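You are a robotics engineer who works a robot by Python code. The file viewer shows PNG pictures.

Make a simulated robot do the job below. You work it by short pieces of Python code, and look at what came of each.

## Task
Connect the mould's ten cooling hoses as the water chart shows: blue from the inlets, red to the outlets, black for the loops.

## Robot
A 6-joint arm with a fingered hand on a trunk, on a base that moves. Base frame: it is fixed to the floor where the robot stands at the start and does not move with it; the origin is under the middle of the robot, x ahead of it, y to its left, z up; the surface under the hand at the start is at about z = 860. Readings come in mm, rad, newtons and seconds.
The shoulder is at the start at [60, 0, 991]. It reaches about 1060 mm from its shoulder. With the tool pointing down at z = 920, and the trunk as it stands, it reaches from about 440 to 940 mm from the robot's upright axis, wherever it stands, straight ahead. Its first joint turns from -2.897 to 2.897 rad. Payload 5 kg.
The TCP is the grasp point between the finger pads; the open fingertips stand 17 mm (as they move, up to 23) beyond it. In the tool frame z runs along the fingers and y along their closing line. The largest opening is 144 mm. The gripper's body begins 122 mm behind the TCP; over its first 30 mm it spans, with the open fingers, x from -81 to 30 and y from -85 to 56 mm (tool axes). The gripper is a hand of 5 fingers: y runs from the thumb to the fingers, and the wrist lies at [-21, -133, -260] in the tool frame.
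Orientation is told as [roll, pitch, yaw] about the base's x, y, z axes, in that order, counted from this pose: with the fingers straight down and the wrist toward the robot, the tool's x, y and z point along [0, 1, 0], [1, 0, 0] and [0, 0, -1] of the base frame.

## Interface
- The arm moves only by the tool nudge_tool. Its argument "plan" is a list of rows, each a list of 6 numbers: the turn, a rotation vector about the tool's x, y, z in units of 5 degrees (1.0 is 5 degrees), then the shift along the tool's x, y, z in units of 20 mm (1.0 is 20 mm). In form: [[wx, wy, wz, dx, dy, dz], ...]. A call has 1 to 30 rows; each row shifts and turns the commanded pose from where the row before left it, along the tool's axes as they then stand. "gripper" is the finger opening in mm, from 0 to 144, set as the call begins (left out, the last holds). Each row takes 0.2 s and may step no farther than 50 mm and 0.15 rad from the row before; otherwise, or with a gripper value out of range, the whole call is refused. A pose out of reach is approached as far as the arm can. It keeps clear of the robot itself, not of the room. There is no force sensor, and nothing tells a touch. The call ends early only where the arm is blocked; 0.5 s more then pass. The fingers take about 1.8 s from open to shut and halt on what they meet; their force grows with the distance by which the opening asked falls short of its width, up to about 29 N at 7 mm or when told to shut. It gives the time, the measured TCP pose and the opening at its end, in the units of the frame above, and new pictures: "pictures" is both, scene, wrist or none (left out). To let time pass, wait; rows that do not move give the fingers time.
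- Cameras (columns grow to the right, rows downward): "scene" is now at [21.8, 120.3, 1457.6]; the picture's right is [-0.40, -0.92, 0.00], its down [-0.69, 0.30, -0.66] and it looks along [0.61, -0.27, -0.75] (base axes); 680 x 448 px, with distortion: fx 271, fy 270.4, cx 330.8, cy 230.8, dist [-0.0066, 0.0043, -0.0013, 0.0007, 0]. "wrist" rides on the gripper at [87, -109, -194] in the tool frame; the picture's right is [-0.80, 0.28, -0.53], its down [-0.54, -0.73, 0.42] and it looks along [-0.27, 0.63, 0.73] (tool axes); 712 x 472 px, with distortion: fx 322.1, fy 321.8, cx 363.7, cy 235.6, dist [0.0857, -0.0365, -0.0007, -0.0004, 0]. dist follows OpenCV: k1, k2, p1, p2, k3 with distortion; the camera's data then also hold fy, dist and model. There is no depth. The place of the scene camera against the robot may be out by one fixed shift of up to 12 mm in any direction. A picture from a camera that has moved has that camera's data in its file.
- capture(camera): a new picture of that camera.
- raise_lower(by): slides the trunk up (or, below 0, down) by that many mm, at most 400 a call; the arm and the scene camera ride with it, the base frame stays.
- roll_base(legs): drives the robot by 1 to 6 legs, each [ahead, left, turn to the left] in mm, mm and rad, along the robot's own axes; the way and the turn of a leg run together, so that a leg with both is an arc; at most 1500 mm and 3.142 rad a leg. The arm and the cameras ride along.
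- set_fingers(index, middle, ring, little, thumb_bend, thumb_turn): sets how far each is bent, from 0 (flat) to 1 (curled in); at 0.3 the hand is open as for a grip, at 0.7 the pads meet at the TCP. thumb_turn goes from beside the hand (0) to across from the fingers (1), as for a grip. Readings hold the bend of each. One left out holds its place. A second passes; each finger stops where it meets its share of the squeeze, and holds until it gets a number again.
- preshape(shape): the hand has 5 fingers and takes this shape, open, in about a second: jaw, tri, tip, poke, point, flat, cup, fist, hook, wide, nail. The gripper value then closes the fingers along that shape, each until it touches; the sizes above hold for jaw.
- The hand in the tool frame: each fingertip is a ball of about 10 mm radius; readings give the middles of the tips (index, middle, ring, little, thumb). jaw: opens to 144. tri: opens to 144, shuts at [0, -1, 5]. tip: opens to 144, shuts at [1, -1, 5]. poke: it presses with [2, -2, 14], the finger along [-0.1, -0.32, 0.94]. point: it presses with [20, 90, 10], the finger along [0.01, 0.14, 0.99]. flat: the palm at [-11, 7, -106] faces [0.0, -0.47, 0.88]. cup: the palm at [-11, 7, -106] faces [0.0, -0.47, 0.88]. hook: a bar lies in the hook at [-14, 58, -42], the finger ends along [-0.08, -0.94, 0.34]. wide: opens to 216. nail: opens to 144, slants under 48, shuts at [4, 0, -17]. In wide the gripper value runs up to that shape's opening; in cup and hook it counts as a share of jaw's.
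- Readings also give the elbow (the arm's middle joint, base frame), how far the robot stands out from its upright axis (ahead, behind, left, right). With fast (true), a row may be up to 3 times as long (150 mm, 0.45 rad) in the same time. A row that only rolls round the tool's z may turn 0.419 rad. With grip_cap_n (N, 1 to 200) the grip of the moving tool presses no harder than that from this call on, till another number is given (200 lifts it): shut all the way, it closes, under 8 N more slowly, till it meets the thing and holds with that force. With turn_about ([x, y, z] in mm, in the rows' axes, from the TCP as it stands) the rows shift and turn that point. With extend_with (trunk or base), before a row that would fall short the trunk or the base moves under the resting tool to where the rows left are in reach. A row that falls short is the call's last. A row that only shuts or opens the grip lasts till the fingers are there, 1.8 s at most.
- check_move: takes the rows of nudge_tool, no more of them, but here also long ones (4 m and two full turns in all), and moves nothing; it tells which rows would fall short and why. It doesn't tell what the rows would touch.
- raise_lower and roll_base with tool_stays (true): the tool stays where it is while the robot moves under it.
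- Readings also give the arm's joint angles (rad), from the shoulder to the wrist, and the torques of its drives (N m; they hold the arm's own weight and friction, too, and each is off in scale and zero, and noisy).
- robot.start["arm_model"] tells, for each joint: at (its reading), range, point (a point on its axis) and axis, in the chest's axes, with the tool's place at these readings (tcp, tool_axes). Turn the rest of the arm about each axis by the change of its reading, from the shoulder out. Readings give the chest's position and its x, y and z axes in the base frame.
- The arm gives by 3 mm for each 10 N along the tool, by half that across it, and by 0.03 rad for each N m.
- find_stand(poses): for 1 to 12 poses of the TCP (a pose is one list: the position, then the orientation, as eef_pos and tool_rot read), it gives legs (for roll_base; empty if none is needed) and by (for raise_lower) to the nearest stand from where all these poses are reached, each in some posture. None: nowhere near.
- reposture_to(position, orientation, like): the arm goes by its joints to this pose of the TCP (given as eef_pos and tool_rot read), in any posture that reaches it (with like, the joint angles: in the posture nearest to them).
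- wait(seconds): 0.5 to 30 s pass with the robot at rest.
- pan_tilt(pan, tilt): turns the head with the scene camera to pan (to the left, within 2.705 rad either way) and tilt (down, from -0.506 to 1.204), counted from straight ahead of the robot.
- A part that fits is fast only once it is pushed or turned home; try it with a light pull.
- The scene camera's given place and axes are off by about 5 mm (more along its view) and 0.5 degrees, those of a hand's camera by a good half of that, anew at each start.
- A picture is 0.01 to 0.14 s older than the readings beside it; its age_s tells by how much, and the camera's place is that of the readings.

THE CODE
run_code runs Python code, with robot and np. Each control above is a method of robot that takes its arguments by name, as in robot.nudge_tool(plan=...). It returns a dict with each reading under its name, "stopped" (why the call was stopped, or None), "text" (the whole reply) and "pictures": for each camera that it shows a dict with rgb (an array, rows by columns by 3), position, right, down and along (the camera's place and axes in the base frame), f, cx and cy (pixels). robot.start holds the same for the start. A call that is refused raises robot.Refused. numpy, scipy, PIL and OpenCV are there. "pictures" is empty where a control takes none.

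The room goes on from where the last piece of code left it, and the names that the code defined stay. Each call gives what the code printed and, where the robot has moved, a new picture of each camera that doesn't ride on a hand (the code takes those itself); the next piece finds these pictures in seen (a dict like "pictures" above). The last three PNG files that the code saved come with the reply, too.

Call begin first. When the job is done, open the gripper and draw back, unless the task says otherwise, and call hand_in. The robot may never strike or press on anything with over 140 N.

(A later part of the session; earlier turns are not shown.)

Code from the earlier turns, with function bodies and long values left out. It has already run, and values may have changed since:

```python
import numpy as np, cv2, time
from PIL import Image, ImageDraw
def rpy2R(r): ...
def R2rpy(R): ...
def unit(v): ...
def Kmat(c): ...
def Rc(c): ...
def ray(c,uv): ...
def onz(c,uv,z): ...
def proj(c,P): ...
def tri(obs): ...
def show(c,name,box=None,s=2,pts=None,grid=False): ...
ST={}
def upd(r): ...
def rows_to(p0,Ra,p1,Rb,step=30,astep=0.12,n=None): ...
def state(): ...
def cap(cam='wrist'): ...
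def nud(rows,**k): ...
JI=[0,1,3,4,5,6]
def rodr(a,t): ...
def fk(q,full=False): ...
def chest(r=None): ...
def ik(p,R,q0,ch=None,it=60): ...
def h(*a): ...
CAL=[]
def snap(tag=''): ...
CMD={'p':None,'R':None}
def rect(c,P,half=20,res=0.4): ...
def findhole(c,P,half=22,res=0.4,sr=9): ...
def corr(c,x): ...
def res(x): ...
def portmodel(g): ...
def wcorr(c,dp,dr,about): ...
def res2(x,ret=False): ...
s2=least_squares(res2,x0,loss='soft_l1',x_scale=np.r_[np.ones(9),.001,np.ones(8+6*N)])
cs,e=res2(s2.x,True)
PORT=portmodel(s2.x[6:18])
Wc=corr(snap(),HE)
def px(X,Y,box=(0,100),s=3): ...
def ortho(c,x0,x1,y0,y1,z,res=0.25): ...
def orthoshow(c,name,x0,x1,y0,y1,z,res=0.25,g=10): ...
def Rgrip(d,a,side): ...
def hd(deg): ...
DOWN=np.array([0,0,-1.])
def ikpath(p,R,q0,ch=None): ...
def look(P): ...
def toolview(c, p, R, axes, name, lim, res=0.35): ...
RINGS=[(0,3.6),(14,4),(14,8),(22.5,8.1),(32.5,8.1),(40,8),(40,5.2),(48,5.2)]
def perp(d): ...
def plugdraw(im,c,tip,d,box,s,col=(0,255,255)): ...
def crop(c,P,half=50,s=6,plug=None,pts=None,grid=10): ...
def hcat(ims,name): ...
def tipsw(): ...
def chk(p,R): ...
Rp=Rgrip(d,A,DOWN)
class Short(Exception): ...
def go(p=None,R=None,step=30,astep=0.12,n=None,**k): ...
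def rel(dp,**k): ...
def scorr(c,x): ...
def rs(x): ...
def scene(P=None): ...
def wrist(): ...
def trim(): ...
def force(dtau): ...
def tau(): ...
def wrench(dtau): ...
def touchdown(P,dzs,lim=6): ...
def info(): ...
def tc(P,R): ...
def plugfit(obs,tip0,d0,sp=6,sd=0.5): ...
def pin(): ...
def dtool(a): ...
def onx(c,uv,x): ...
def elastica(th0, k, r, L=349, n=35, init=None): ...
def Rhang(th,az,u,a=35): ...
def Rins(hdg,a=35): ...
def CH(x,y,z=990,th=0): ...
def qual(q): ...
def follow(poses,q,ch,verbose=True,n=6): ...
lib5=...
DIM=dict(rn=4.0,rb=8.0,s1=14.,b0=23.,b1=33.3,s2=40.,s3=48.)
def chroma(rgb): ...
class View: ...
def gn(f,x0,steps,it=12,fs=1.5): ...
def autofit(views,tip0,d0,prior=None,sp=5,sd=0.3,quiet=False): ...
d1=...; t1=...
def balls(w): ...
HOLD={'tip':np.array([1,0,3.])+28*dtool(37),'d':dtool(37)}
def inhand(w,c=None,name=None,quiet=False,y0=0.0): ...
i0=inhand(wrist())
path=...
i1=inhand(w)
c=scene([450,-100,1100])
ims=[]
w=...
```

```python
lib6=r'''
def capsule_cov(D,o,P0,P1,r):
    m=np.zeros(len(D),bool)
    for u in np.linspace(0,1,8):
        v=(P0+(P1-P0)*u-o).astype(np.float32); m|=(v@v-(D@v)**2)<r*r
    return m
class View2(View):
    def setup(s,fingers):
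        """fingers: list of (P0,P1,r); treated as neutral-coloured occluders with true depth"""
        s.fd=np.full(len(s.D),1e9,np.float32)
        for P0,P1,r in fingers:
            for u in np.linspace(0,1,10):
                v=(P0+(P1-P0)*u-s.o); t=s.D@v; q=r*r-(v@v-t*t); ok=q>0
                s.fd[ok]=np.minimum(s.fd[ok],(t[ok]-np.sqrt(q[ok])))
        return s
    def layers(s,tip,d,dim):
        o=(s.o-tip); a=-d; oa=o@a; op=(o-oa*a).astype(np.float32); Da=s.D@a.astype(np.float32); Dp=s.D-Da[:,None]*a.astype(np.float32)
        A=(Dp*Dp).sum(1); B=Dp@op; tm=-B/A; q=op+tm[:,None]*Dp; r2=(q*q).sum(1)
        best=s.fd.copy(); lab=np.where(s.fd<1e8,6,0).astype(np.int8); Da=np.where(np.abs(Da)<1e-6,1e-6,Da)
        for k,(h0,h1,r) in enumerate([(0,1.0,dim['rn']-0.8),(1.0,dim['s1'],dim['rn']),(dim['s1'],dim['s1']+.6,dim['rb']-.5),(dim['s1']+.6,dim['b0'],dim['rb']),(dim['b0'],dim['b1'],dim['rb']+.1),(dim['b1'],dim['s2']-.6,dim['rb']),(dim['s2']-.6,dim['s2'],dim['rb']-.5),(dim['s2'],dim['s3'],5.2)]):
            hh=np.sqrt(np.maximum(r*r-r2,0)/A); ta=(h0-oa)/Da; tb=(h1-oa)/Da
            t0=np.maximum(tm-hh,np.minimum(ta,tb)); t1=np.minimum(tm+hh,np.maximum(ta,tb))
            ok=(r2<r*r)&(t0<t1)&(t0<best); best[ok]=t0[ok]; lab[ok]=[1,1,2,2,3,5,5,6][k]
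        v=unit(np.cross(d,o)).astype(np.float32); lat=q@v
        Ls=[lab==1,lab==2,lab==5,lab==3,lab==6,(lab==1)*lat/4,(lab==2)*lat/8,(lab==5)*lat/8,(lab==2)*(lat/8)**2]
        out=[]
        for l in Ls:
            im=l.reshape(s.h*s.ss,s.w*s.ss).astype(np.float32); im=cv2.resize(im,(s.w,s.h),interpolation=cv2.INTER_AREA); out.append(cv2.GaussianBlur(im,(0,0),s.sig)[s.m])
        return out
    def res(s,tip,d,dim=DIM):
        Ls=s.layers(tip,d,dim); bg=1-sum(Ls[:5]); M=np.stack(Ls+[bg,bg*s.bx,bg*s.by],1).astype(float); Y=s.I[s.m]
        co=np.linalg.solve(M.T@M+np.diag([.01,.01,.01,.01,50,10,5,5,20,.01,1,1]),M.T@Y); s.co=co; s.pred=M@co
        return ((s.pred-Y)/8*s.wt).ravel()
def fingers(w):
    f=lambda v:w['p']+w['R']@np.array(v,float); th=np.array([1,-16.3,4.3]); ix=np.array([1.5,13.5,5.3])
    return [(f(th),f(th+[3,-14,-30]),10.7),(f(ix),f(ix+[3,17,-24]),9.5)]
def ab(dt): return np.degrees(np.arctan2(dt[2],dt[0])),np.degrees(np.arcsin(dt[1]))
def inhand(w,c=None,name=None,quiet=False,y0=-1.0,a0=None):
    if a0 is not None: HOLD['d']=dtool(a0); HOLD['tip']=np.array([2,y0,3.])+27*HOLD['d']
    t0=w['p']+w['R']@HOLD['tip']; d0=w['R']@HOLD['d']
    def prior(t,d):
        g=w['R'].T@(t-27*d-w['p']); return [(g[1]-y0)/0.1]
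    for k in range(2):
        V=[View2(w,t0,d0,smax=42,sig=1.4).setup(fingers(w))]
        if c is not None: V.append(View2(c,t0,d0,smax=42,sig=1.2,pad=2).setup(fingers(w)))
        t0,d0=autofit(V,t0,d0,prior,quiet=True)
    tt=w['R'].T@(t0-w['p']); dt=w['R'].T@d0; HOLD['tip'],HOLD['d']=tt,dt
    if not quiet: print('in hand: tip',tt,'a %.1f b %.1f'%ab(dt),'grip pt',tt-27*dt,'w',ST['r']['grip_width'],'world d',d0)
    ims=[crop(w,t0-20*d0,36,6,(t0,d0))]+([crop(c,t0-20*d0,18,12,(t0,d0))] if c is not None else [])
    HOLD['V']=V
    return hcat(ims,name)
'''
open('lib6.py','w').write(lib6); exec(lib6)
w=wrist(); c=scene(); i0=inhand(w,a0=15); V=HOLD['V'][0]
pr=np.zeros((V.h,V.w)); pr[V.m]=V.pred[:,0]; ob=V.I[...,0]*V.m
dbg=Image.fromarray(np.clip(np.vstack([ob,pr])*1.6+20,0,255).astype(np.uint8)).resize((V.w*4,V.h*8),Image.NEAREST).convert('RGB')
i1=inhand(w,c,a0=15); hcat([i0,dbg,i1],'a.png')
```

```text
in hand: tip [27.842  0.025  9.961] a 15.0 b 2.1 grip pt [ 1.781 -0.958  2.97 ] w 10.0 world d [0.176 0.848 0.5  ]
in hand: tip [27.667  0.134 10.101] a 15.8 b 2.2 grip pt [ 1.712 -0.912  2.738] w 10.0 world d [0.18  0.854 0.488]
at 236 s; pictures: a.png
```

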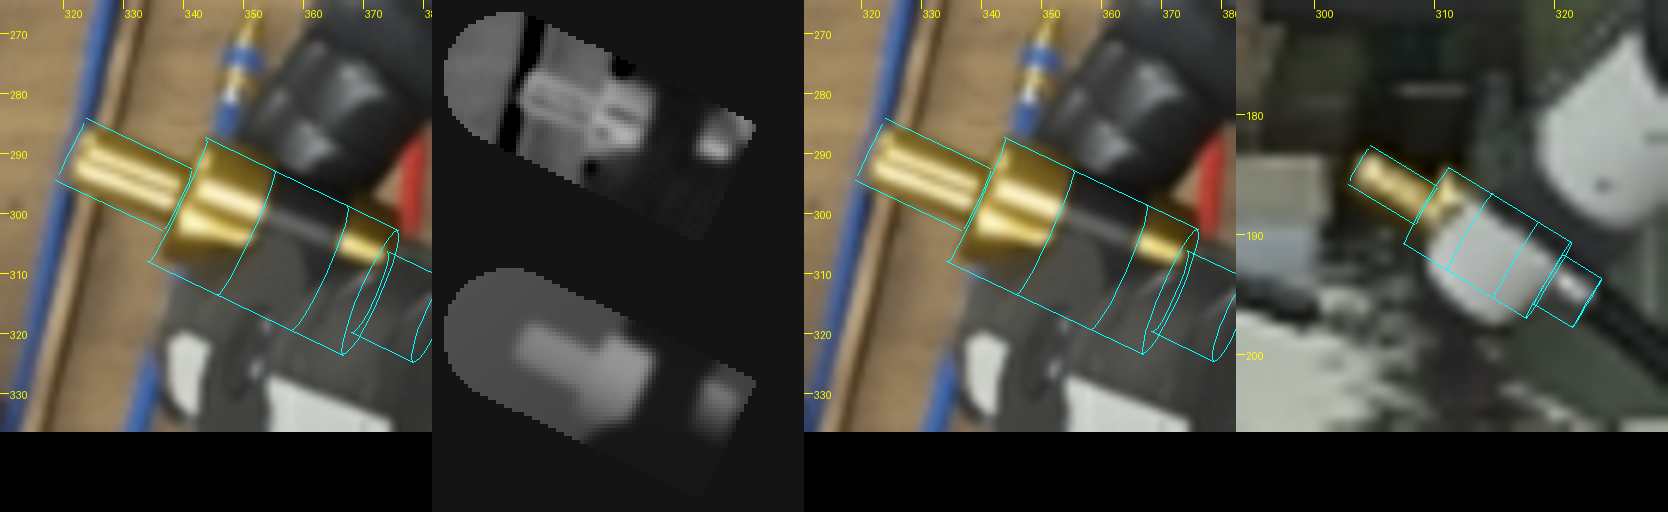

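```python
ims=[]
for th in [85,70,55,40]:
    go([440,-70,1290-(98-th)*0.3],Rhang(th,0,-100,37),astep=0.04); upd(robot.wait(seconds=0.5)); w=wrist(); c=scene(); ims.append(inhand(w,c)); print(th,'theta',np.degrees(np.arccos(-(w['R']@HOLD['d'])[2])))
    if ab(HOLD['d'])[0]<8: break
o=Image.new('RGB',(864*2,432*2))
for i,im in enumerate(ims): o.paste(im,(864*(i%2),432*(i//2)))
o.save('a.png')
```

```text
in hand: tip [27.763 -0.283  9.572] a 15.4 b 1.4 grip pt [ 1.739 -0.959  2.413] w 10.0 world d [0.19  0.939 0.287]
85 theta 106.65218360382369
in hand: tip [27.154 -0.115 10.167] a 18.0 b 1.8 grip pt [ 1.482 -0.955  1.847] w 10.0 world d [ 0.2    0.98  -0.015]
70 theta 89.14268169374286
in hand: tip [27.691 -1.047  8.374] a 18.8 b -0.2 grip pt [ 2.135 -0.976 -0.336] w 10.0 world d [ 0.166  0.943 -0.288]
55 theta 73.28978831059406
in hand: tip [28.221  1.353  8.788] a 16.9 b 5.0 grip pt [ 2.483 -1.002  0.979] w 10.0 world d [ 0.238  0.836 -0.495]
40 theta 60.332839763870275
at 251 s; pictures: scene, a.png
```

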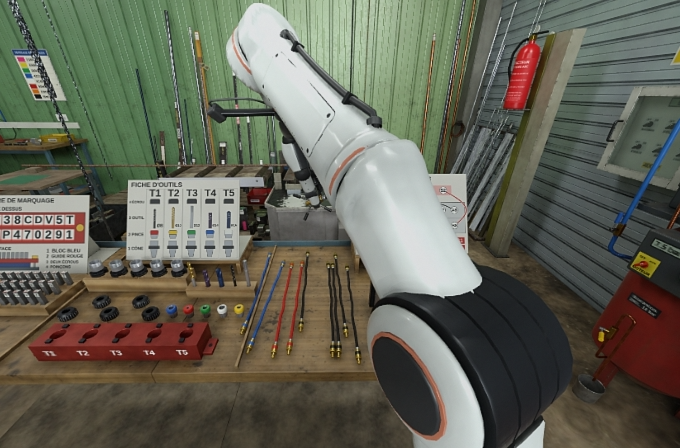

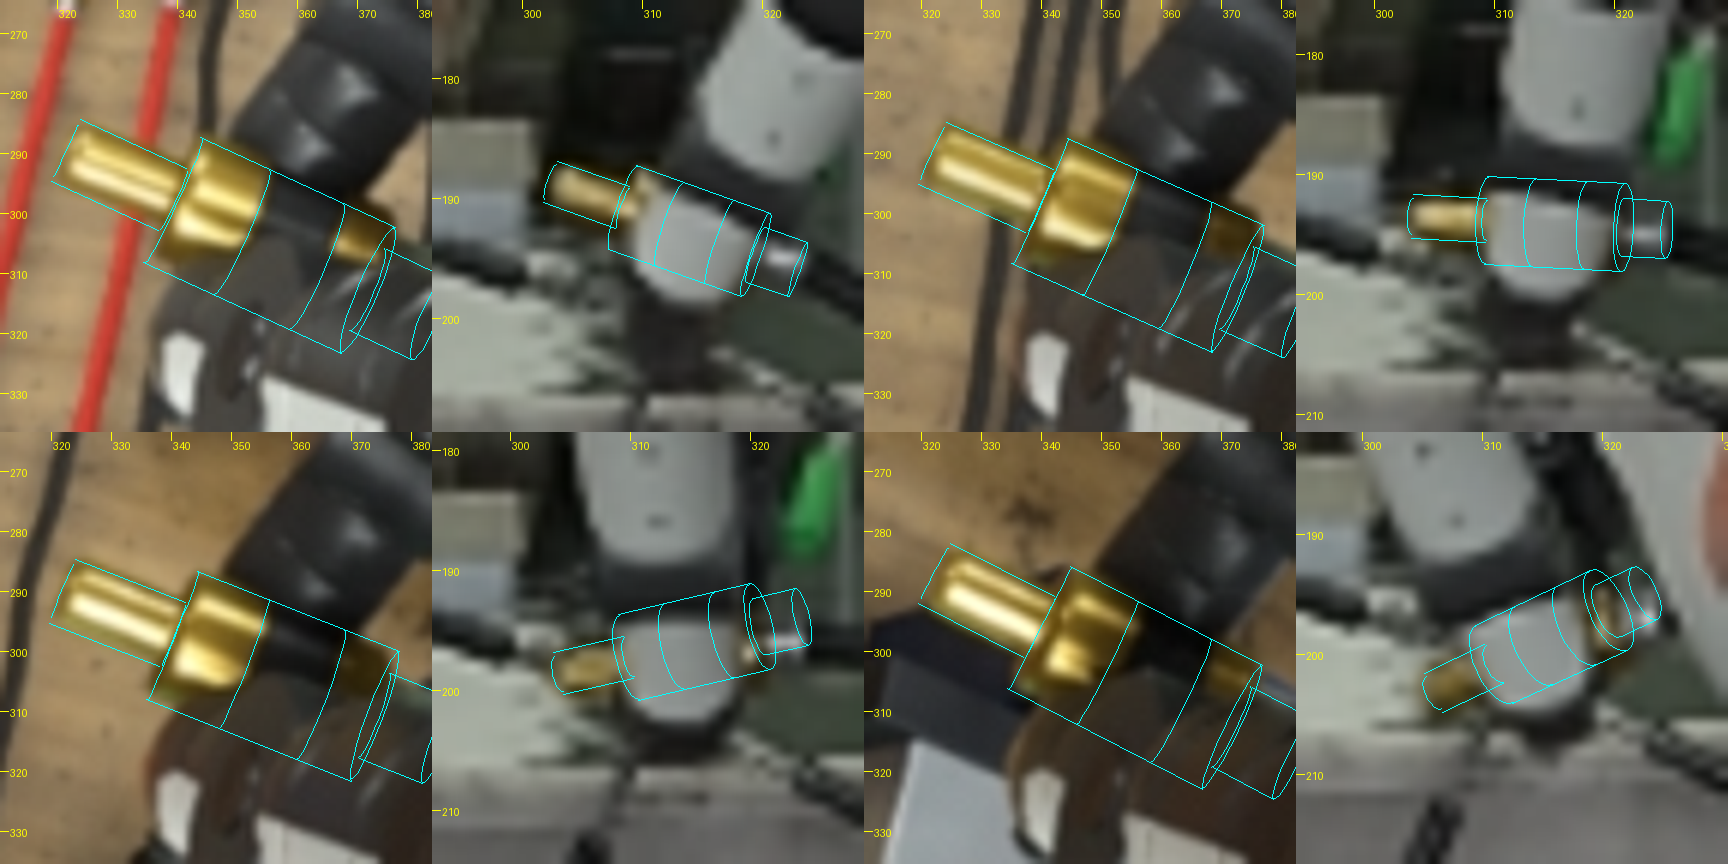

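```python
go([440,-70,1290],Rhang(90,0,-100,37),astep=0.05)
CALc=cs if len(cs)==len(CAL) and isinstance(cs[0],dict) else res2(s2.x,True)[0]
show(CALc[5],'a.png',(0,0,400,472),2.5,grid=20); show(CALc[8],'b.png',(0,0,420,472),2.5,grid=20); show(CALc[9],'c.png',(0,60,420,472),2.5,grid=20)
```

```text
at 255 s; pictures: scene, a.png, b.png, c.png
```

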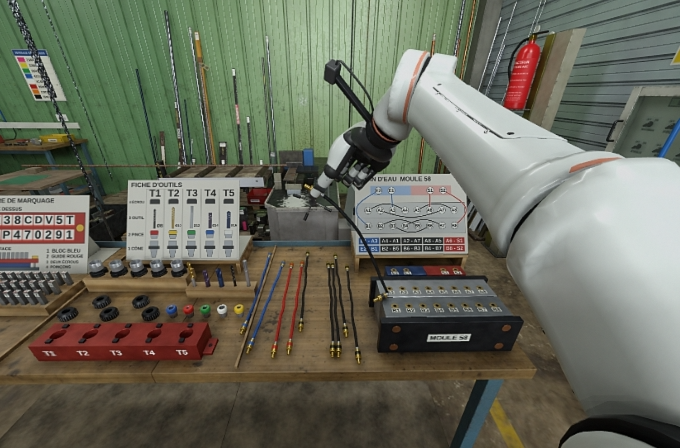

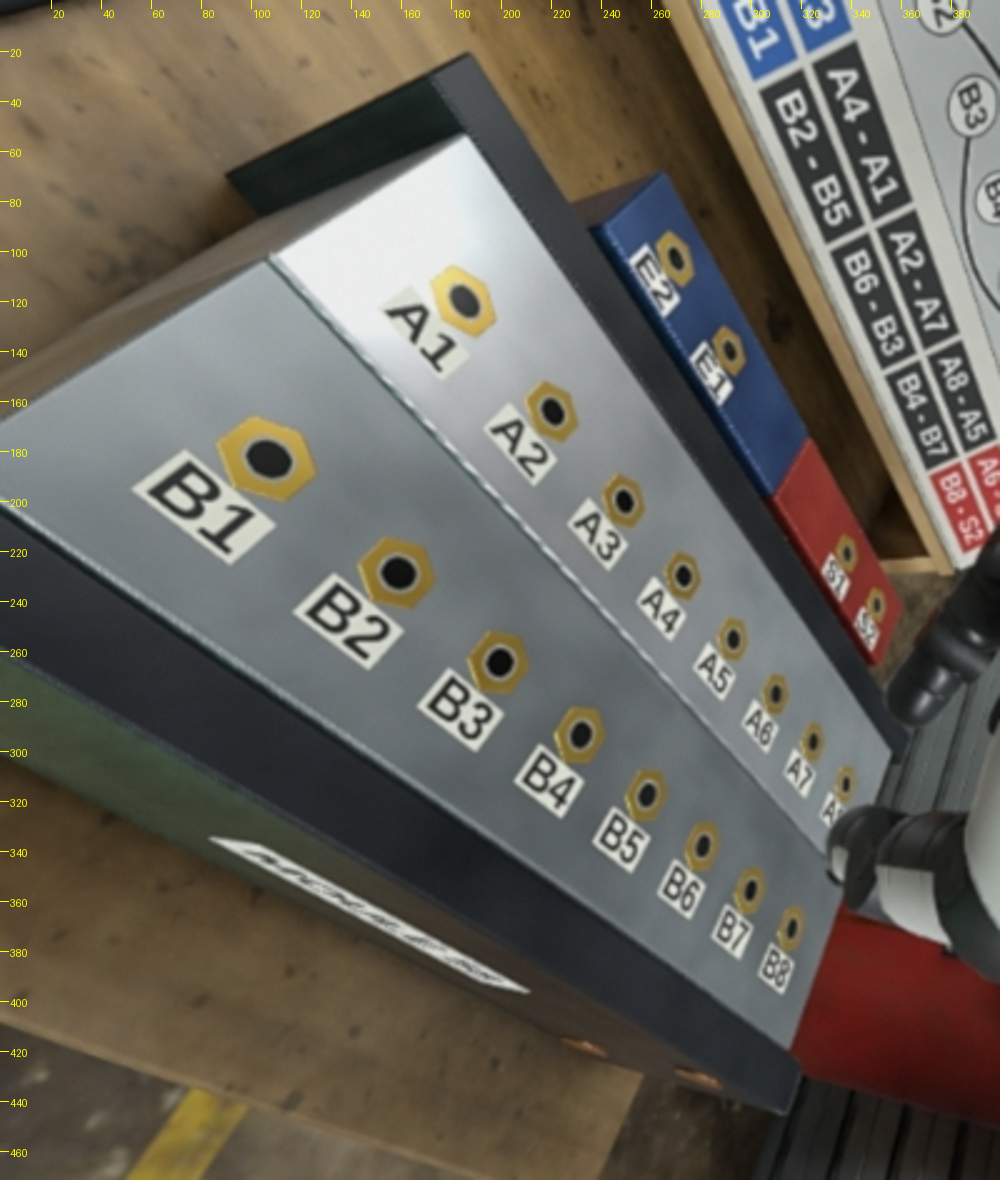

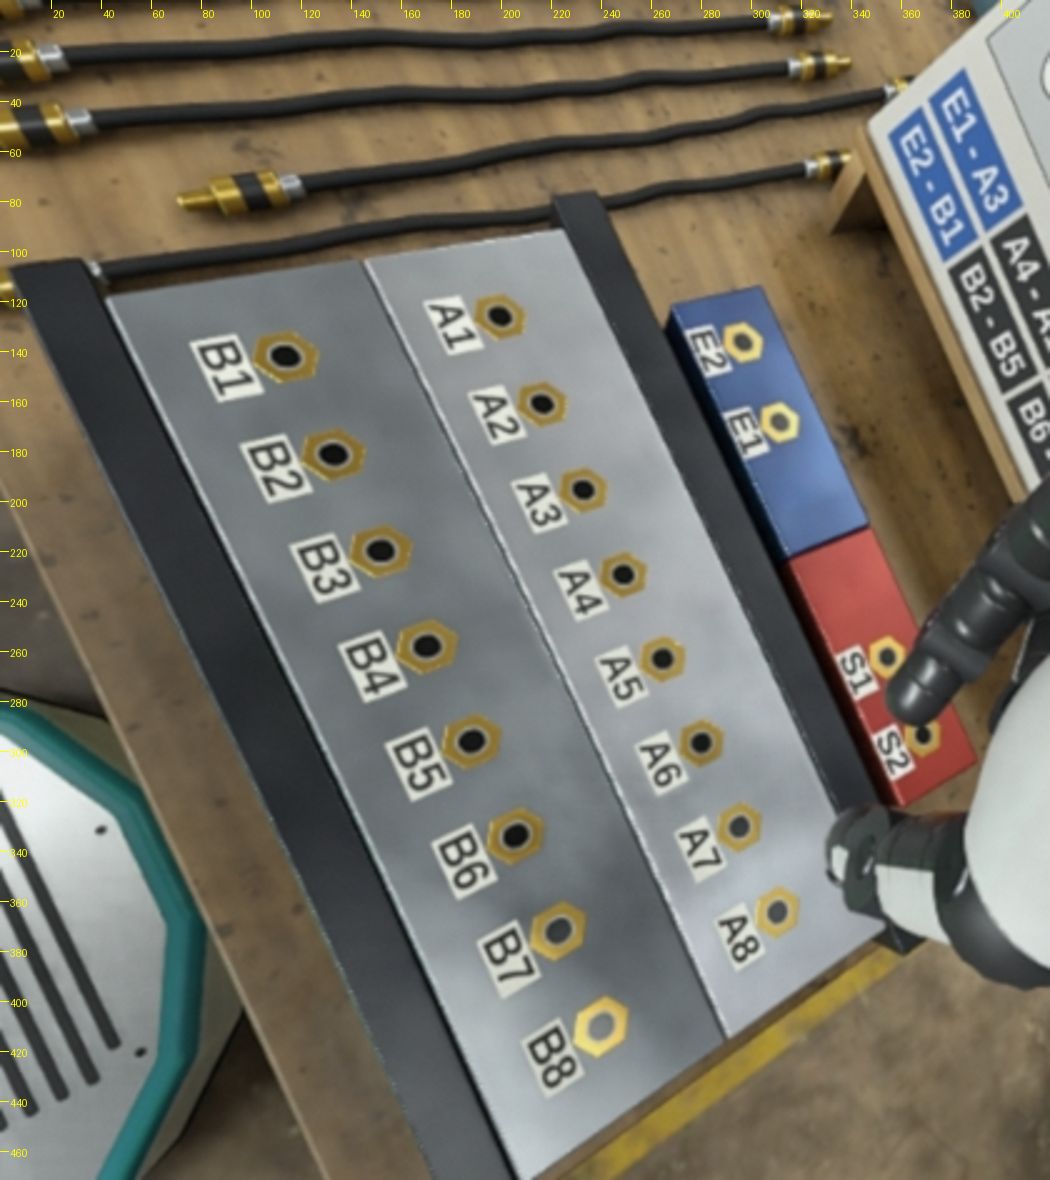

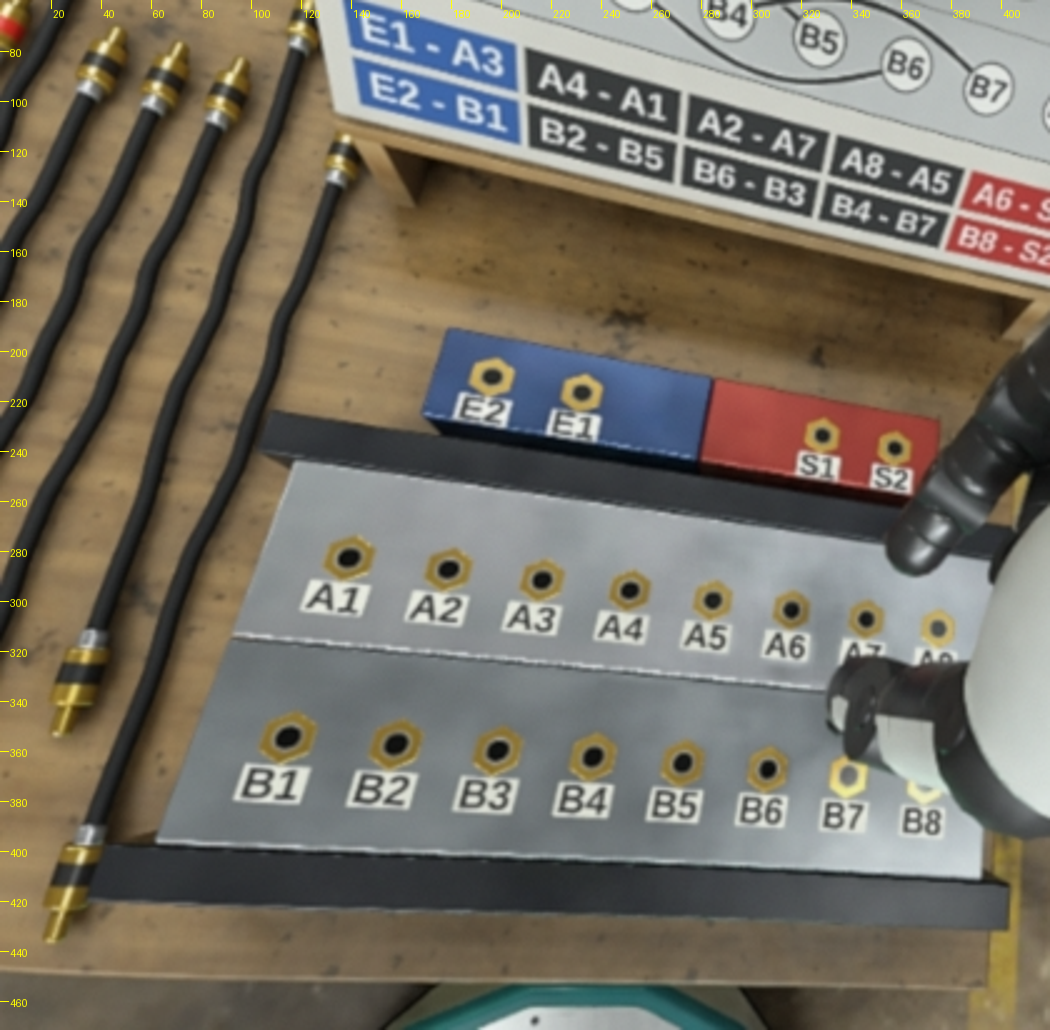

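```python
a_=lambda X,Y:(CALc[5],px(X,Y,(0,0),2.5)); b_=lambda X,Y:(CALc[8],px(X,Y,(0,0),2.5)); c_=lambda X,Y:(CALc[9],px(X,Y,(0,60),2.5))
for n,o in [('back plate outer L',[a_(470,53),b_(595,191),c_(275,409)]),('top far L',[a_(466,136),b_(563,230),c_(294,461)]),('top near L',[b_(107,298),c_(157,842)]),('front plate outer L',[b_(12,268),c_(52,897)]),('top near R',[a_(790,1049),c_(980,877)]),('front plate outer R',[a_(784,1113),c_(1006,929)]),('manif far L',[a_(664,172),b_(761,287),c_(447,327)]),('manif far R',[b_(976,762),c_(938,420)]),('manif near L',[a_(592,229),b_(671,305),c_(422,414)]),('chart low L',[b_(868,124),c_(335,112)])]:
    print(n,*tri(o))
c=scene([500,-200,1050]); crop(c,[450,-200,1050],80,5).save('a.png')
```

```text
back plate outer L [ 555.608 -223.388  968.497] [array([-0. ,  0.1]), array([0.8, 0.2]), array([-0.6,  0.5])]
top far L [ 534.15  -238.474  969.92 ] [array([-0. , -0.5]), array([-0.2, -0.2]), array([0.5, 0.2])]
top near L [ 385.163 -241.122  973.377] [array([-0.3, -0. ]), array([ 0.1, -0.2])]
front plate outer L [ 348.371 -174.791  889.662] [array([-1.9, -0.1]), array([ 0.9, -1.3])]
top near R [ 385.626 -567.774  970.41 ] [array([-0. , -0.4]), array([0.1, 0.3])]
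front plate outer R [ 364.999 -582.798  968.701] [array([-0. , -0.3]), array([0.1, 0.3])]
manif far L [ 609.252 -278.533  969.307] [array([-0.1, -0.1]), array([-0. , -0.5]), array([0.5, 0.2])]
manif far R [ 615.817 -530.796  954.966] [array([-0.2, -0.3]), array([0.3, 0. ])]
manif near L [ 565.481 -277.487  964.299] [array([ 0.4, -1.9]), array([-0.1,  1. ]), array([0.1, 0.5])]
chart low L [ 725.408 -191.719  943.884] [array([-0.2, -0.1]), array([ 0.2, -0.1])]
at 257 s; pictures: scene, a.png
```

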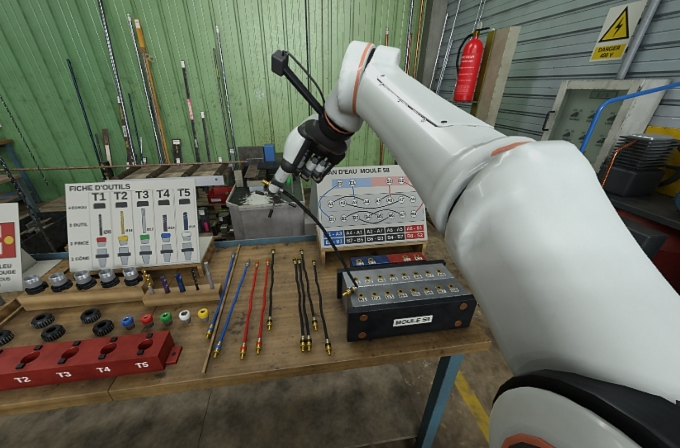

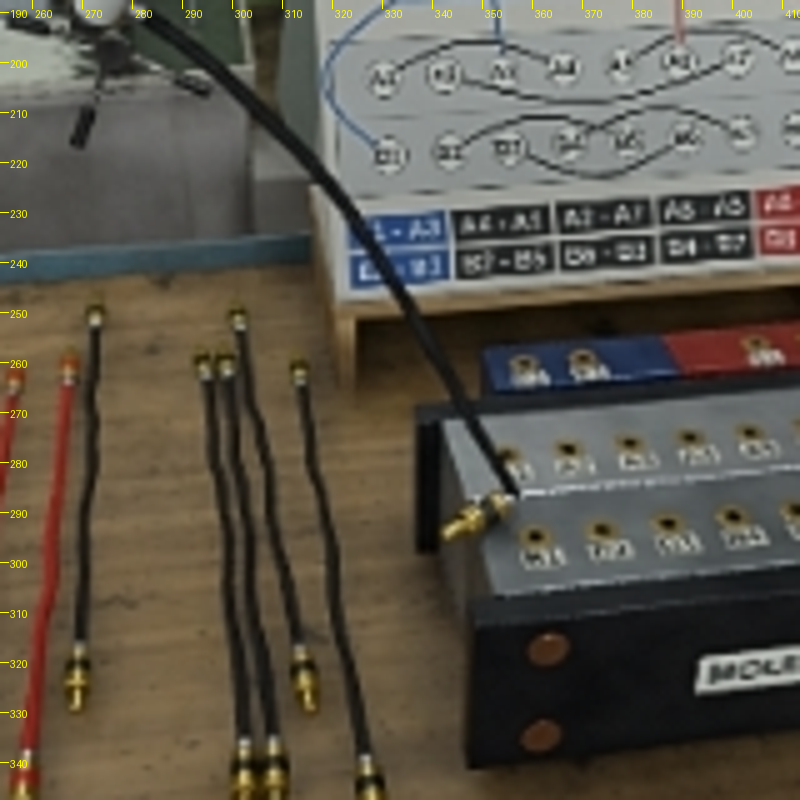

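```python
def segd(P0,P1,Q0,Q1):
    t=np.linspace(0,1,25)[:,None]; A=P0+(P1-P0)*t; B=Q0+(Q1-Q0)*t
    return np.linalg.norm(A[:,None]-B[None],axis=2).min()
def vis(q,ch,T):
    cp,cR=ch; pts=fk(q,True)[2]@cR.T+cp; cam=cp+cR@np.array([25,150,475.]); T=np.array(T,float); T2=T+unit(cam-T)*40
    return min(segd(cam,T2,pts[1],pts[2])-70,segd(cam,T2,pts[2],pts[4])-58,segd(cam,T2,pts[4],pts[5])-45)
for hdg in [-65]:
  R=Rins(hdg,14); P=PORT['A8']+[0,0,15]
  for bx in [-280,-200]:
    for by in [-700,-600,-500,-400]:
      for z in [990,870,760,660]:
        ch=CH(bx,by,z); q,e=ik(P,R,[0,0.1,0,1.6,-1.3,0.7,0.0],ch)
        if e<1e-3: print(bx,by,z,q[JI].round(2),'sv %.2f lim %.2f'%qual(q),'vis %.0f'%vis(q,ch,PORT['A8']))
```

```text
-280 -700 990 [-0.59  0.59  1.57 -2.03  1.23  0.38] sv 0.54 lim 0.84 vis -16
-280 -700 870 [-0.59  0.46  1.45 -1.88  1.22  0.1 ] sv 0.51 lim 0.98 vis -1
-280 -700 760 [-0.59  0.42  1.24 -1.74  1.25 -0.2 ] sv 0.45 lim 1.12 vis 5
-280 -700 660 [-0.59  0.47  0.92 -1.63  1.33 -0.52] sv 0.34 lim 0.88 vis 15
-280 -600 990 [-0.44  0.47  1.76 -2.13  1.1   0.53] sv 0.51 lim 0.73 vis -24
-280 -600 870 [-0.44  0.33  1.65 -1.92  1.04  0.23] sv 0.48 lim 0.92 vis -13
-280 -600 760 [-0.44  0.27  1.45 -1.72  1.05 -0.1 ] sv 0.46 lim 1.11 vis -13
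-280 -600 660 [-0.44  0.29  1.18 -1.56  1.12 -0.43] sv 0.42 lim 1.14 vis -12
-280 -500 990 [-0.26  0.39  1.88 -2.28  0.96  0.69] sv 0.46 lim 0.58 vis -26
-280 -500 870 [-0.26  0.23  1.77 -1.99  0.86  0.36] sv 0.41 lim 0.80 vis -19
-280 -500 760 [-0.26  0.17  1.58 -1.7   0.84 -0.02] sv 0.40 lim 0.99 vis -23
-280 -500 660 [-0.26  0.18  1.32 -1.45  0.91 -0.4 ] sv 0.40 lim 1.25 vis -28
-280 -400 990 [-0.06  0.35  1.94 -2.47  0.82  0.87] sv 0.40 lim 0.39 vis -26
-280 -400 870 [-0.06  0.19  1.83 -2.1   0.66  0.51] sv 0.32 lim 0.74 vis -23
-280 -400 760 [-0.06  0.12  1.63 -1.66  0.61  0.03] sv 0.30 lim 0.93 vis -33
-280 -400 660 [-0.06  0.13  1.38 -1.3   0.69 -0.44] sv 0.32 lim 1.19 vis -42
-200 -700 990 [-0.68  0.43  1.82 -2.05  1.33  0.44] sv 0.59 lim 0.75 vis -22
-200 -700 870 [-0.68  0.29  1.7  -1.92  1.31  0.15] sv 0.57 lim 0.86 vis -9
-200 -700 760 [-0.68  0.22  1.51 -1.81  1.33 -0.14] sv 0.54 lim 1.06 vis -7
-200 -700 660 [-0.68  0.24  1.24 -1.72  1.4  -0.43] sv 0.46 lim 1.14 vis -5
-200 -600 990 [-0.51  0.3   2.01 -2.16  1.19  0.58] sv 0.55 lim 0.56 vis -24
-200 -600 870 [-0.51  0.14  1.89 -1.96  1.13  0.27] sv 0.53 lim 0.67 vis -12
-200 -600 760 [-0.51  0.06  1.7  -1.78  1.13 -0.05] sv 0.52 lim 0.86 vis -16
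-200 -600 660 [-0.51  0.07  1.45 -1.63  1.19 -0.36] sv 0.50 lim 1.11 vis -23
-200 -500 990 [-0.31  0.21  2.14 -2.32  1.04  0.74] sv 0.48 lim 0.43 vis -21
-200 -500 870 [-0.31  0.03  2.02 -2.02  0.92  0.39] sv 0.43 lim 0.55 vis -13
-200 -500 760 [-0.31 -0.05  1.83 -1.74  0.89  0.01] sv 0.43 lim 0.74 vis -24
-200 -500 660 [-0.31 -0.04  1.58 -1.52  0.95 -0.34] sv 0.44 lim 0.99 vis -37
-200 -400 990 [-0.08  0.16  2.2  -2.53  0.88  0.92] sv 0.41 lim 0.33 vis -16
-200 -400 870 [-0.08 -0.02  2.08 -2.15  0.69  0.56] sv 0.33 lim 0.49 vis -15
-200 -400 760 [-0.08 -0.1   1.88 -1.7   0.62  0.07] sv 0.30 lim 0.68 vis -31
-200 -400 660 [-0.08 -0.1   1.64 -1.34  0.69 -0.39] sv 0.33 lim 0.93 vis -47
at 257 s; pictures: none, as the robot has not moved
```

```python
def base_to(x,y,th=0.0,**k):
    b=ST['r']['robot x, y, heading']; cp=ST['r']['chest position']; dx,dy=x-cp[0],y-cp[1]; c_,s_=np.cos(b[2]),np.sin(b[2])
    dth=th-b[2]; dth=0 if abs(dth)<0.02 else dth
    r=upd(robot.roll_base(legs=[[float(c_*dx+s_*dy),float(-s_*dx+c_*dy),float(dth)]],**k)); CMD['p']=None; return r
def trunk_to(z,**k):
    r=upd(robot.raise_lower(by=float(z-ST['r']['chest position'][2]),**k)); CMD['p']=None; return r
go([440,-70,1380],step=15); upd(robot.wait(seconds=1))
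base_to(-250,-600); state(); upd(robot.wait(seconds=1))
q=np.array(ST['r']['joint angles'])
path=[([420,-560,1330],Rhang(70,0,-85,14)),([450,-560,1290],Rhang(35,0,-70,14))]
o=follow(path,q,chest())
path2=[([450,-560,1200],Rhang(35,0,-70,14)),([460,-560,1180],Rhang(25,35,-100,14)),([480,-545,1130],Rhang(18,70,-135,14)),([496,-537,1080],Rhang(8,70,-135,14))]
o=follow(path2,o[-1][0],CH(-250,-600,800))
c=scene([450,-520,1100]); crop(c,[450,-520,1150],130,3).save('a.png')
```

```text
t 262.7 p [ 356.  -426.2 1379.9] rpy [ 0.643 -0.009 -0.171] w 9.7 q [-0.052  0.003  0.     1.068 -0.079  1.487  0.056] base [-252.3, -600.0, 0.011] chest [-248.5, -599.0, 990.8]
[ 420 -560 1330] [-0.06  0.49  0.34 -0.76  2.04 -0.77] sv 0.06 lim 0.31 err 0.000 elbow [  11. -585. 1285.] wr [ 287. -566. 1591.]
[ 450 -560 1290] [-0.28  0.19  1.05 -0.95  1.37 -0.67] sv 0.14 lim 0.48 err 0.000 elbow [ -88. -568. 1331.] wr [ 272. -460. 1500.]
[ 450 -560 1200] [-0.29  0.46  0.39 -1.06  1.8  -1.04] sv 0.08 lim 0.35 err 0.040 elbow [  -6. -544. 1100.] wr [ 264. -463. 1400.]
[ 460 -560 1180] [-0.37  0.08  1.19 -1.21  1.1  -0.37] sv 0.12 lim 0.43 err 0.000 elbow [-128. -576. 1150.] wr [ 227. -439. 1309.]
[ 480 -545 1130] [-0.45  0.08  1.48 -1.71  1.03  0.07] sv 0.43 lim 1.09 err 0.000 elbow [-131. -571. 1150.] wr [ 238. -394. 1197.]
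[ 496 -537 1080] [-0.46  0.15  1.48 -1.71  1.06 -0.04] sv 0.46 lim 1.09 err 0.000 elbow [-107. -559. 1144.] wr [ 263. -377. 1157.]
at 265 s; pictures: scene, a.png
```

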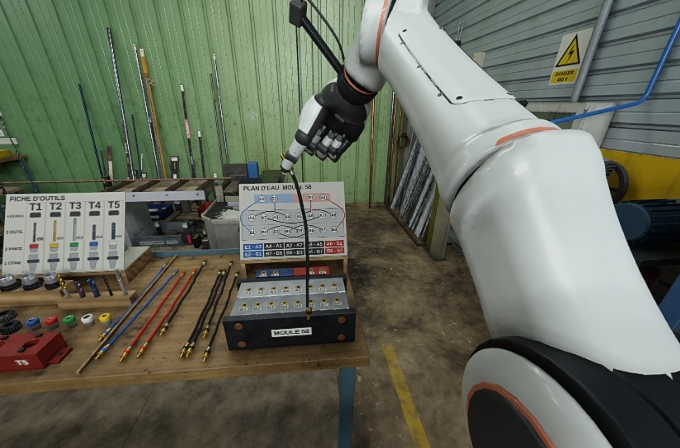

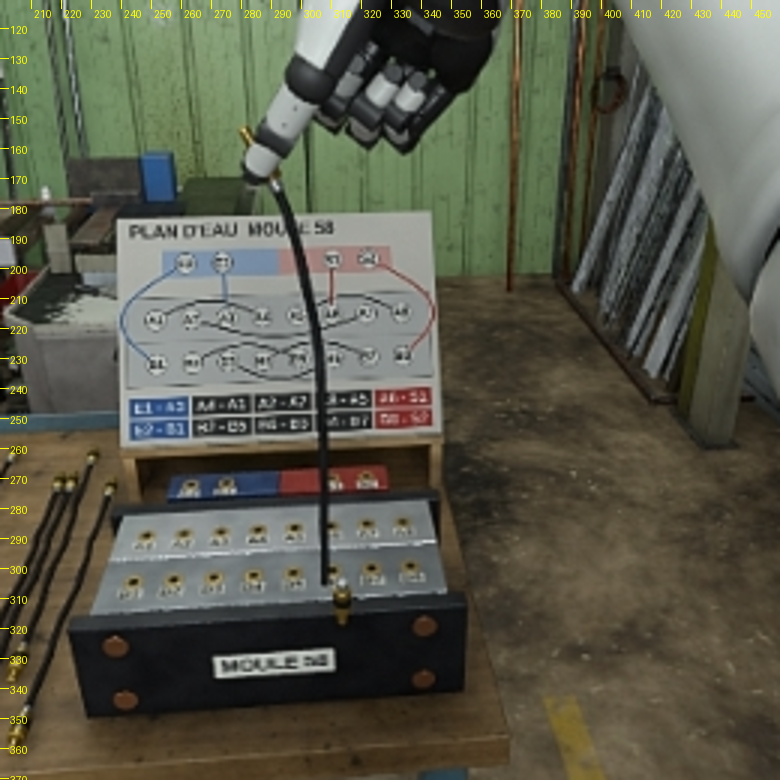

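```python
info(); base_to(-166,-240); state(); upd(robot.wait(seconds=4))
path=[([500,40,1300],Rhang(92,0,-70)),([490,30,1200],Rhang(92,0,-62)),([400,-10,1050],Rhang(95,0,-35)),([325,-40,950],Rhang(100,0,-10))]
o=follow(path,np.array(ST['r']['joint angles']),chest())
go(*path[0],step=12,astep=0.05); upd(robot.wait(seconds=4)); c0=scene([520,-60,1000]); w=wrist()
hcat([crop(c0,[520,-40,1080],110,4),crop(w,w['p'],45,6)],'a.png')
```

```text
w 9.7 idx [3.3, 11.9, 5.4] th [2.4, -14.1, 2.4] bend [0.69, 1.0, 1.0, 1.0, 0.67, 1.0]
t 270.8 p [ 440.8  -72.8 1382.2] rpy [ 0.644 -0.008 -0.181] w 9.8 q [-0.051  0.003  0.     1.066 -0.079  1.487  0.054] base [-166.4, -235.1, -0.001] chest [-165.0, -237.3, 989.8]
[ 500   40 1300] [-0.13  0.43  0.73  0.16  1.66 -0.42] sv 0.26 lim 0.69 err 0.000 elbow [  77. -214. 1295.] wr [ 434. -169. 1495.]
[ 490   30 1200] [-0.09  0.35  1.1   0.34  1.51 -0.69] sv 0.30 lim 0.78 err 0.000 elbow [  53. -222. 1309.] wr [ 454. -186. 1395.]
[ 400  -10 1050] [-0.02  0.4   1.43  0.36  1.78 -1.42] sv 0.45 lim 1.09 err 0.000 elbow [  67. -233. 1301.] wr [ 474. -224. 1236.]
[325 -40 950] [-0.05  0.56  1.48  0.1   2.08 -1.93] sv 0.41 lim 0.78 err 0.000 elbow [ 115. -225. 1269.] wr [ 498. -206. 1119.]
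at 284 s; pictures: scene, a.png
```

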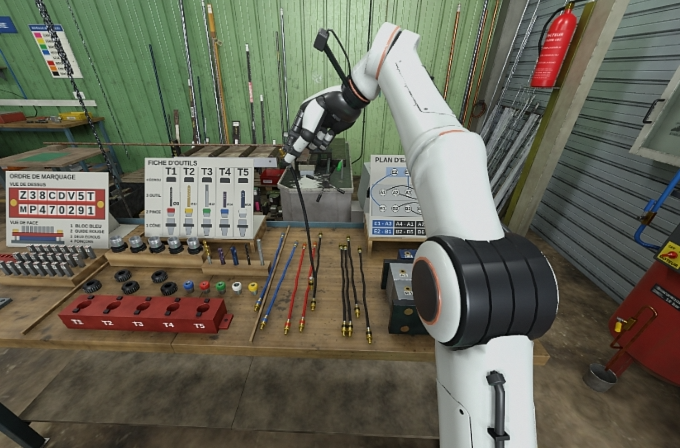

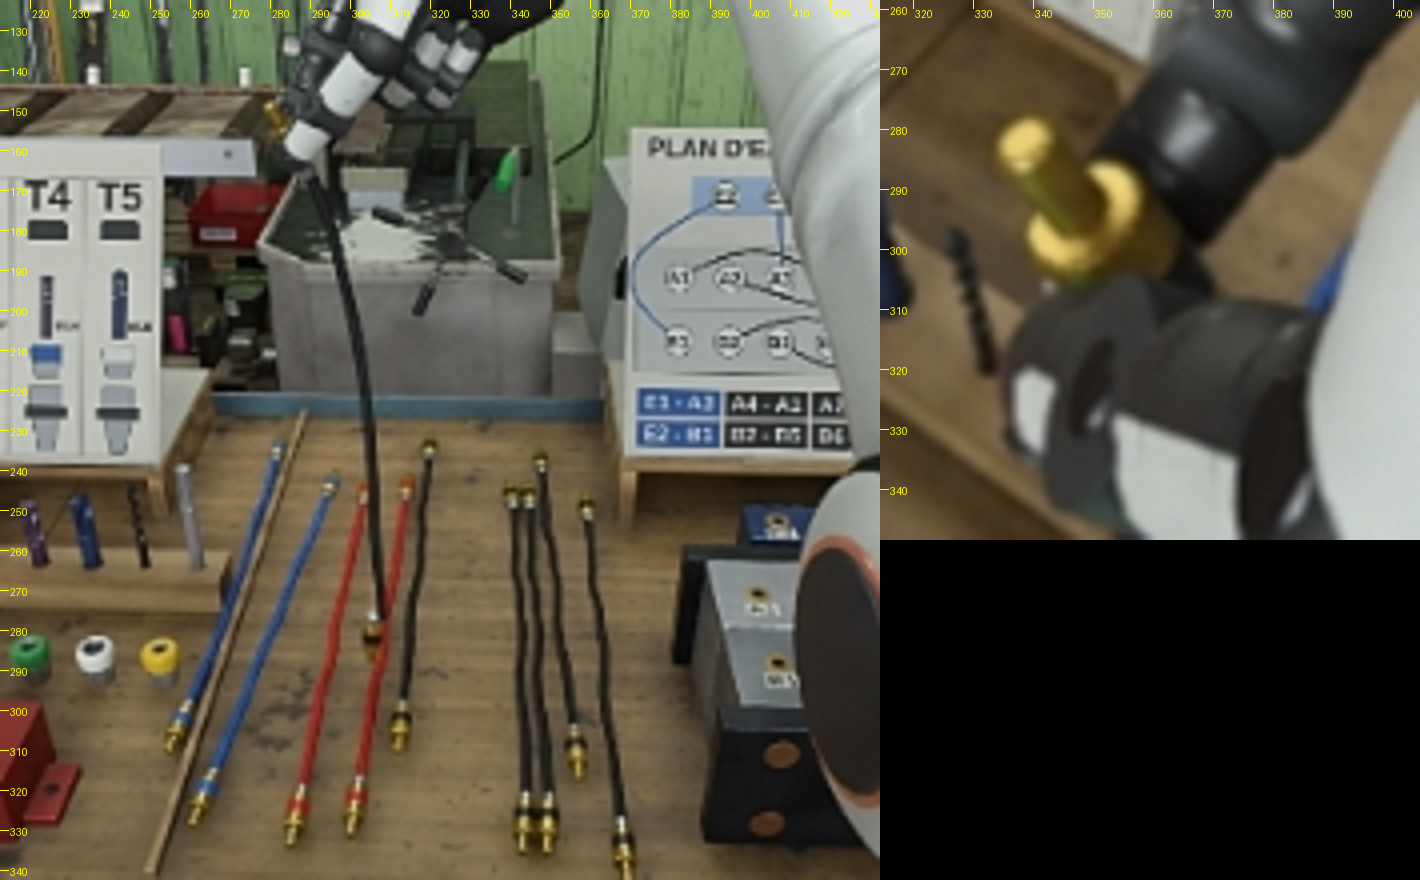

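```python
path=[([555,-5,1275],Rhang(92,0,-70)),([530,-15,1200],Rhang(92,0,-62)),([400,-30,1080],Rhang(90,0,-35)),([325,-42,970],Rhang(85,0,-10)),([300,-43,915],Rhang(80,0,0))]
o=follow(path,np.array(ST['r']['joint angles']),chest())
go(*path[0],step=8,astep=0.05); upd(robot.wait(seconds=3)); go(*path[1],step=10,astep=0.05); c0=scene()
go(*path[2],step=12,astep=0.05); c1=scene(); go(*path[3],step=12,astep=0.05); go(*path[4],step=10,astep=0.05); c2=scene(); w=wrist(); info()
hcat([crop(c0,[520,-40,1000],75,4),crop(c1,[500,-40,900],75,4),crop(c2,[450,-40,880],75,4)],'a.png'); show(w,'b.png',s=1.5)
```

```text
[ 555   -5 1275] [-0.04  0.69  0.38  0.13  1.82 -0.5 ] sv 0.09 lim 0.35 err 0.000 elbow [ 148. -226. 1239.] wr [ 489. -214. 1470.]
[ 530  -15 1200] [-0.01  0.5   0.89  0.3   1.65 -0.76] sv 0.16 lim 0.50 err 0.000 elbow [  98. -234. 1282.] wr [ 494. -231. 1395.]
[ 400  -30 1080] [-0.    0.34  1.4   0.3   1.8  -1.42] sv 0.38 lim 0.96 err 0.000 elbow [  49. -236. 1310.] wr [ 460. -235. 1281.]
[325 -42 970] [-0.07  0.36  1.6   0.16  1.85 -1.91] sv 0.47 lim 0.96 err 0.000 elbow [  56. -225. 1307.] wr [ 448. -199. 1185.]
[300 -43 915] [-0.11  0.36  1.72  0.16  1.75 -2.08] sv 0.47 lim 0.85 err 0.000 elbow [  54. -218. 1307.] wr [ 429. -176. 1142.]
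w 11.3 idx [1.9, 12.6, 5.2] th [1.2, -14.5, 4.2] bend [0.68, 1.0, 1.0, 1.0, 0.67, 1.0]
at 304 s; pictures: scene, a.png, b.png
```

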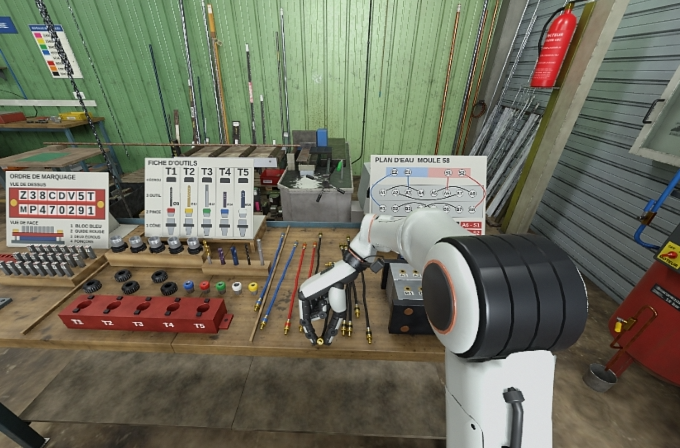

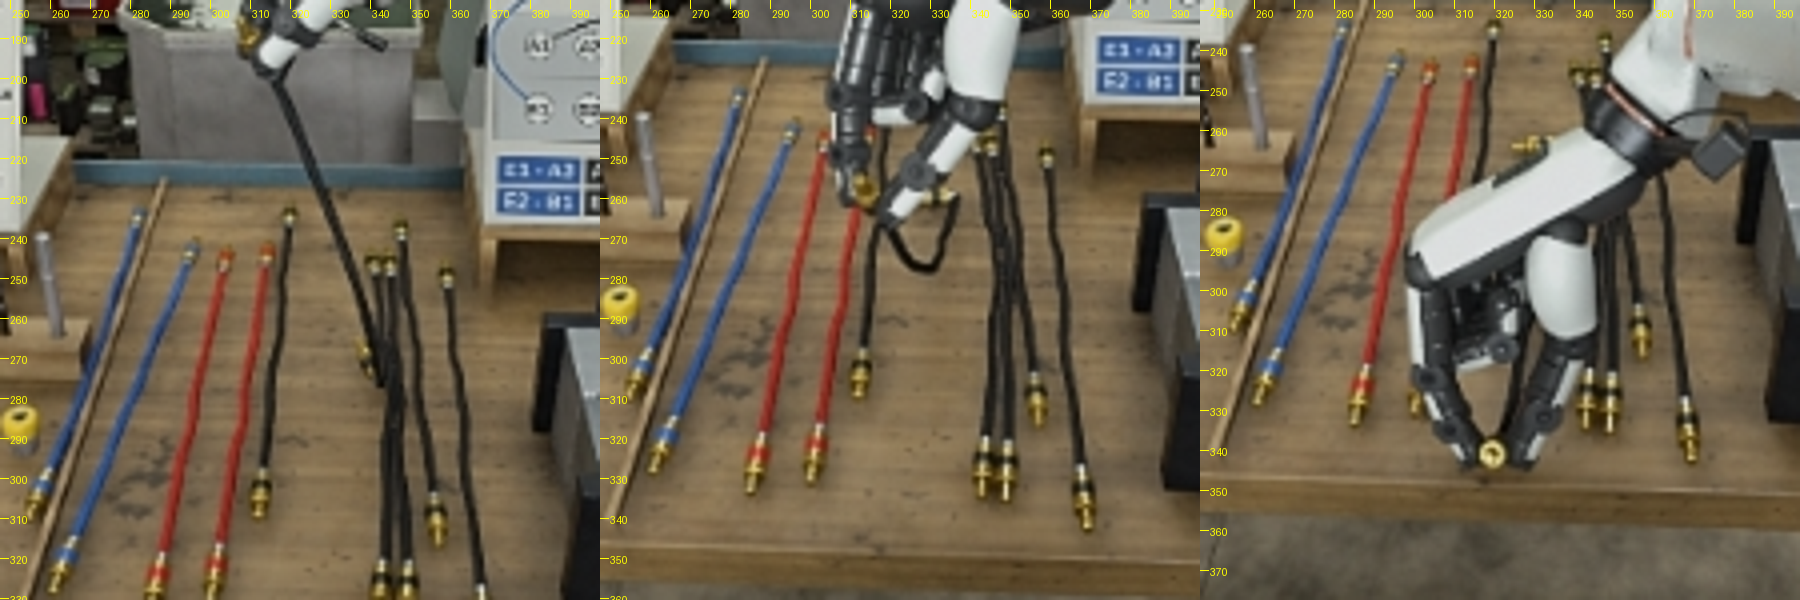

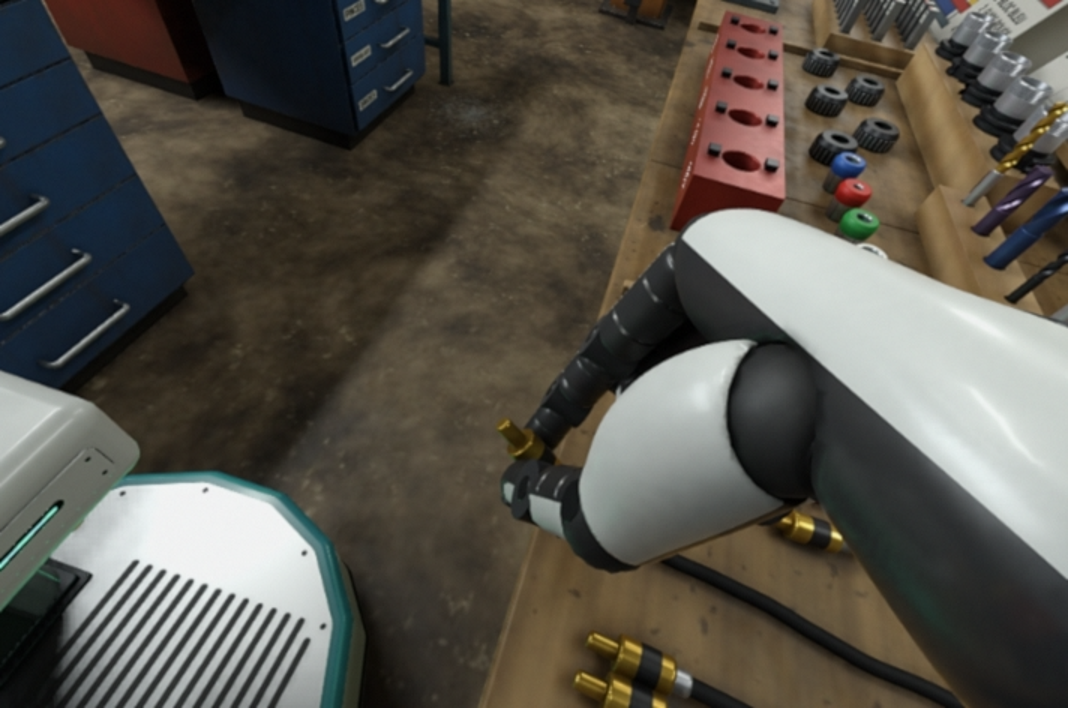

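```python
Rq=Rgrip([-1,0,0],np.radians(12),DOWN)
go(tc([303,-43,885],Rq),Rq,step=6,astep=0.05); trim(); t0=tau()
go(tc([297,-43,867],Rq),step=3); w=wrist(); print(force(tau()-t0)); i0=inhand(w,a0=5)
go(tc([287,-43,865],Rq),step=3); w=wrist(); print(force(tau()-t0)); i1=inhand(w)
go(gripper=30); rel([0,0,40],step=8); w=wrist(); c=scene([300,-43,860])
hcat([i0,i1,crop(w,[285,-43,865],45,5),crop(c,[285,-43,865],22,10)],'a.png'); crop(c,[450,-43,865],90,4).save('b.png')
```

```text
trim [ 0.91  -2.744 -2.47 ] [-0.001 -0.004 -0.006]
[ 0.785  1.063 -0.385]
in hand: tip [27.506 -0.132  6.26 ] a 11.5 b 1.9 grip pt [ 1.067 -1.013  0.857] w 11.2 world d [-0.999  0.03   0.014]
[-0.947 -1.424  2.937]
in hand: tip [27.171 -0.336  8.322] a 14.9 b 1.4 grip pt [ 1.084 -1.005  1.392] w 8.4 world d [-0.999  0.022 -0.044]
at 319 s; pictures: scene, a.png, b.png
```

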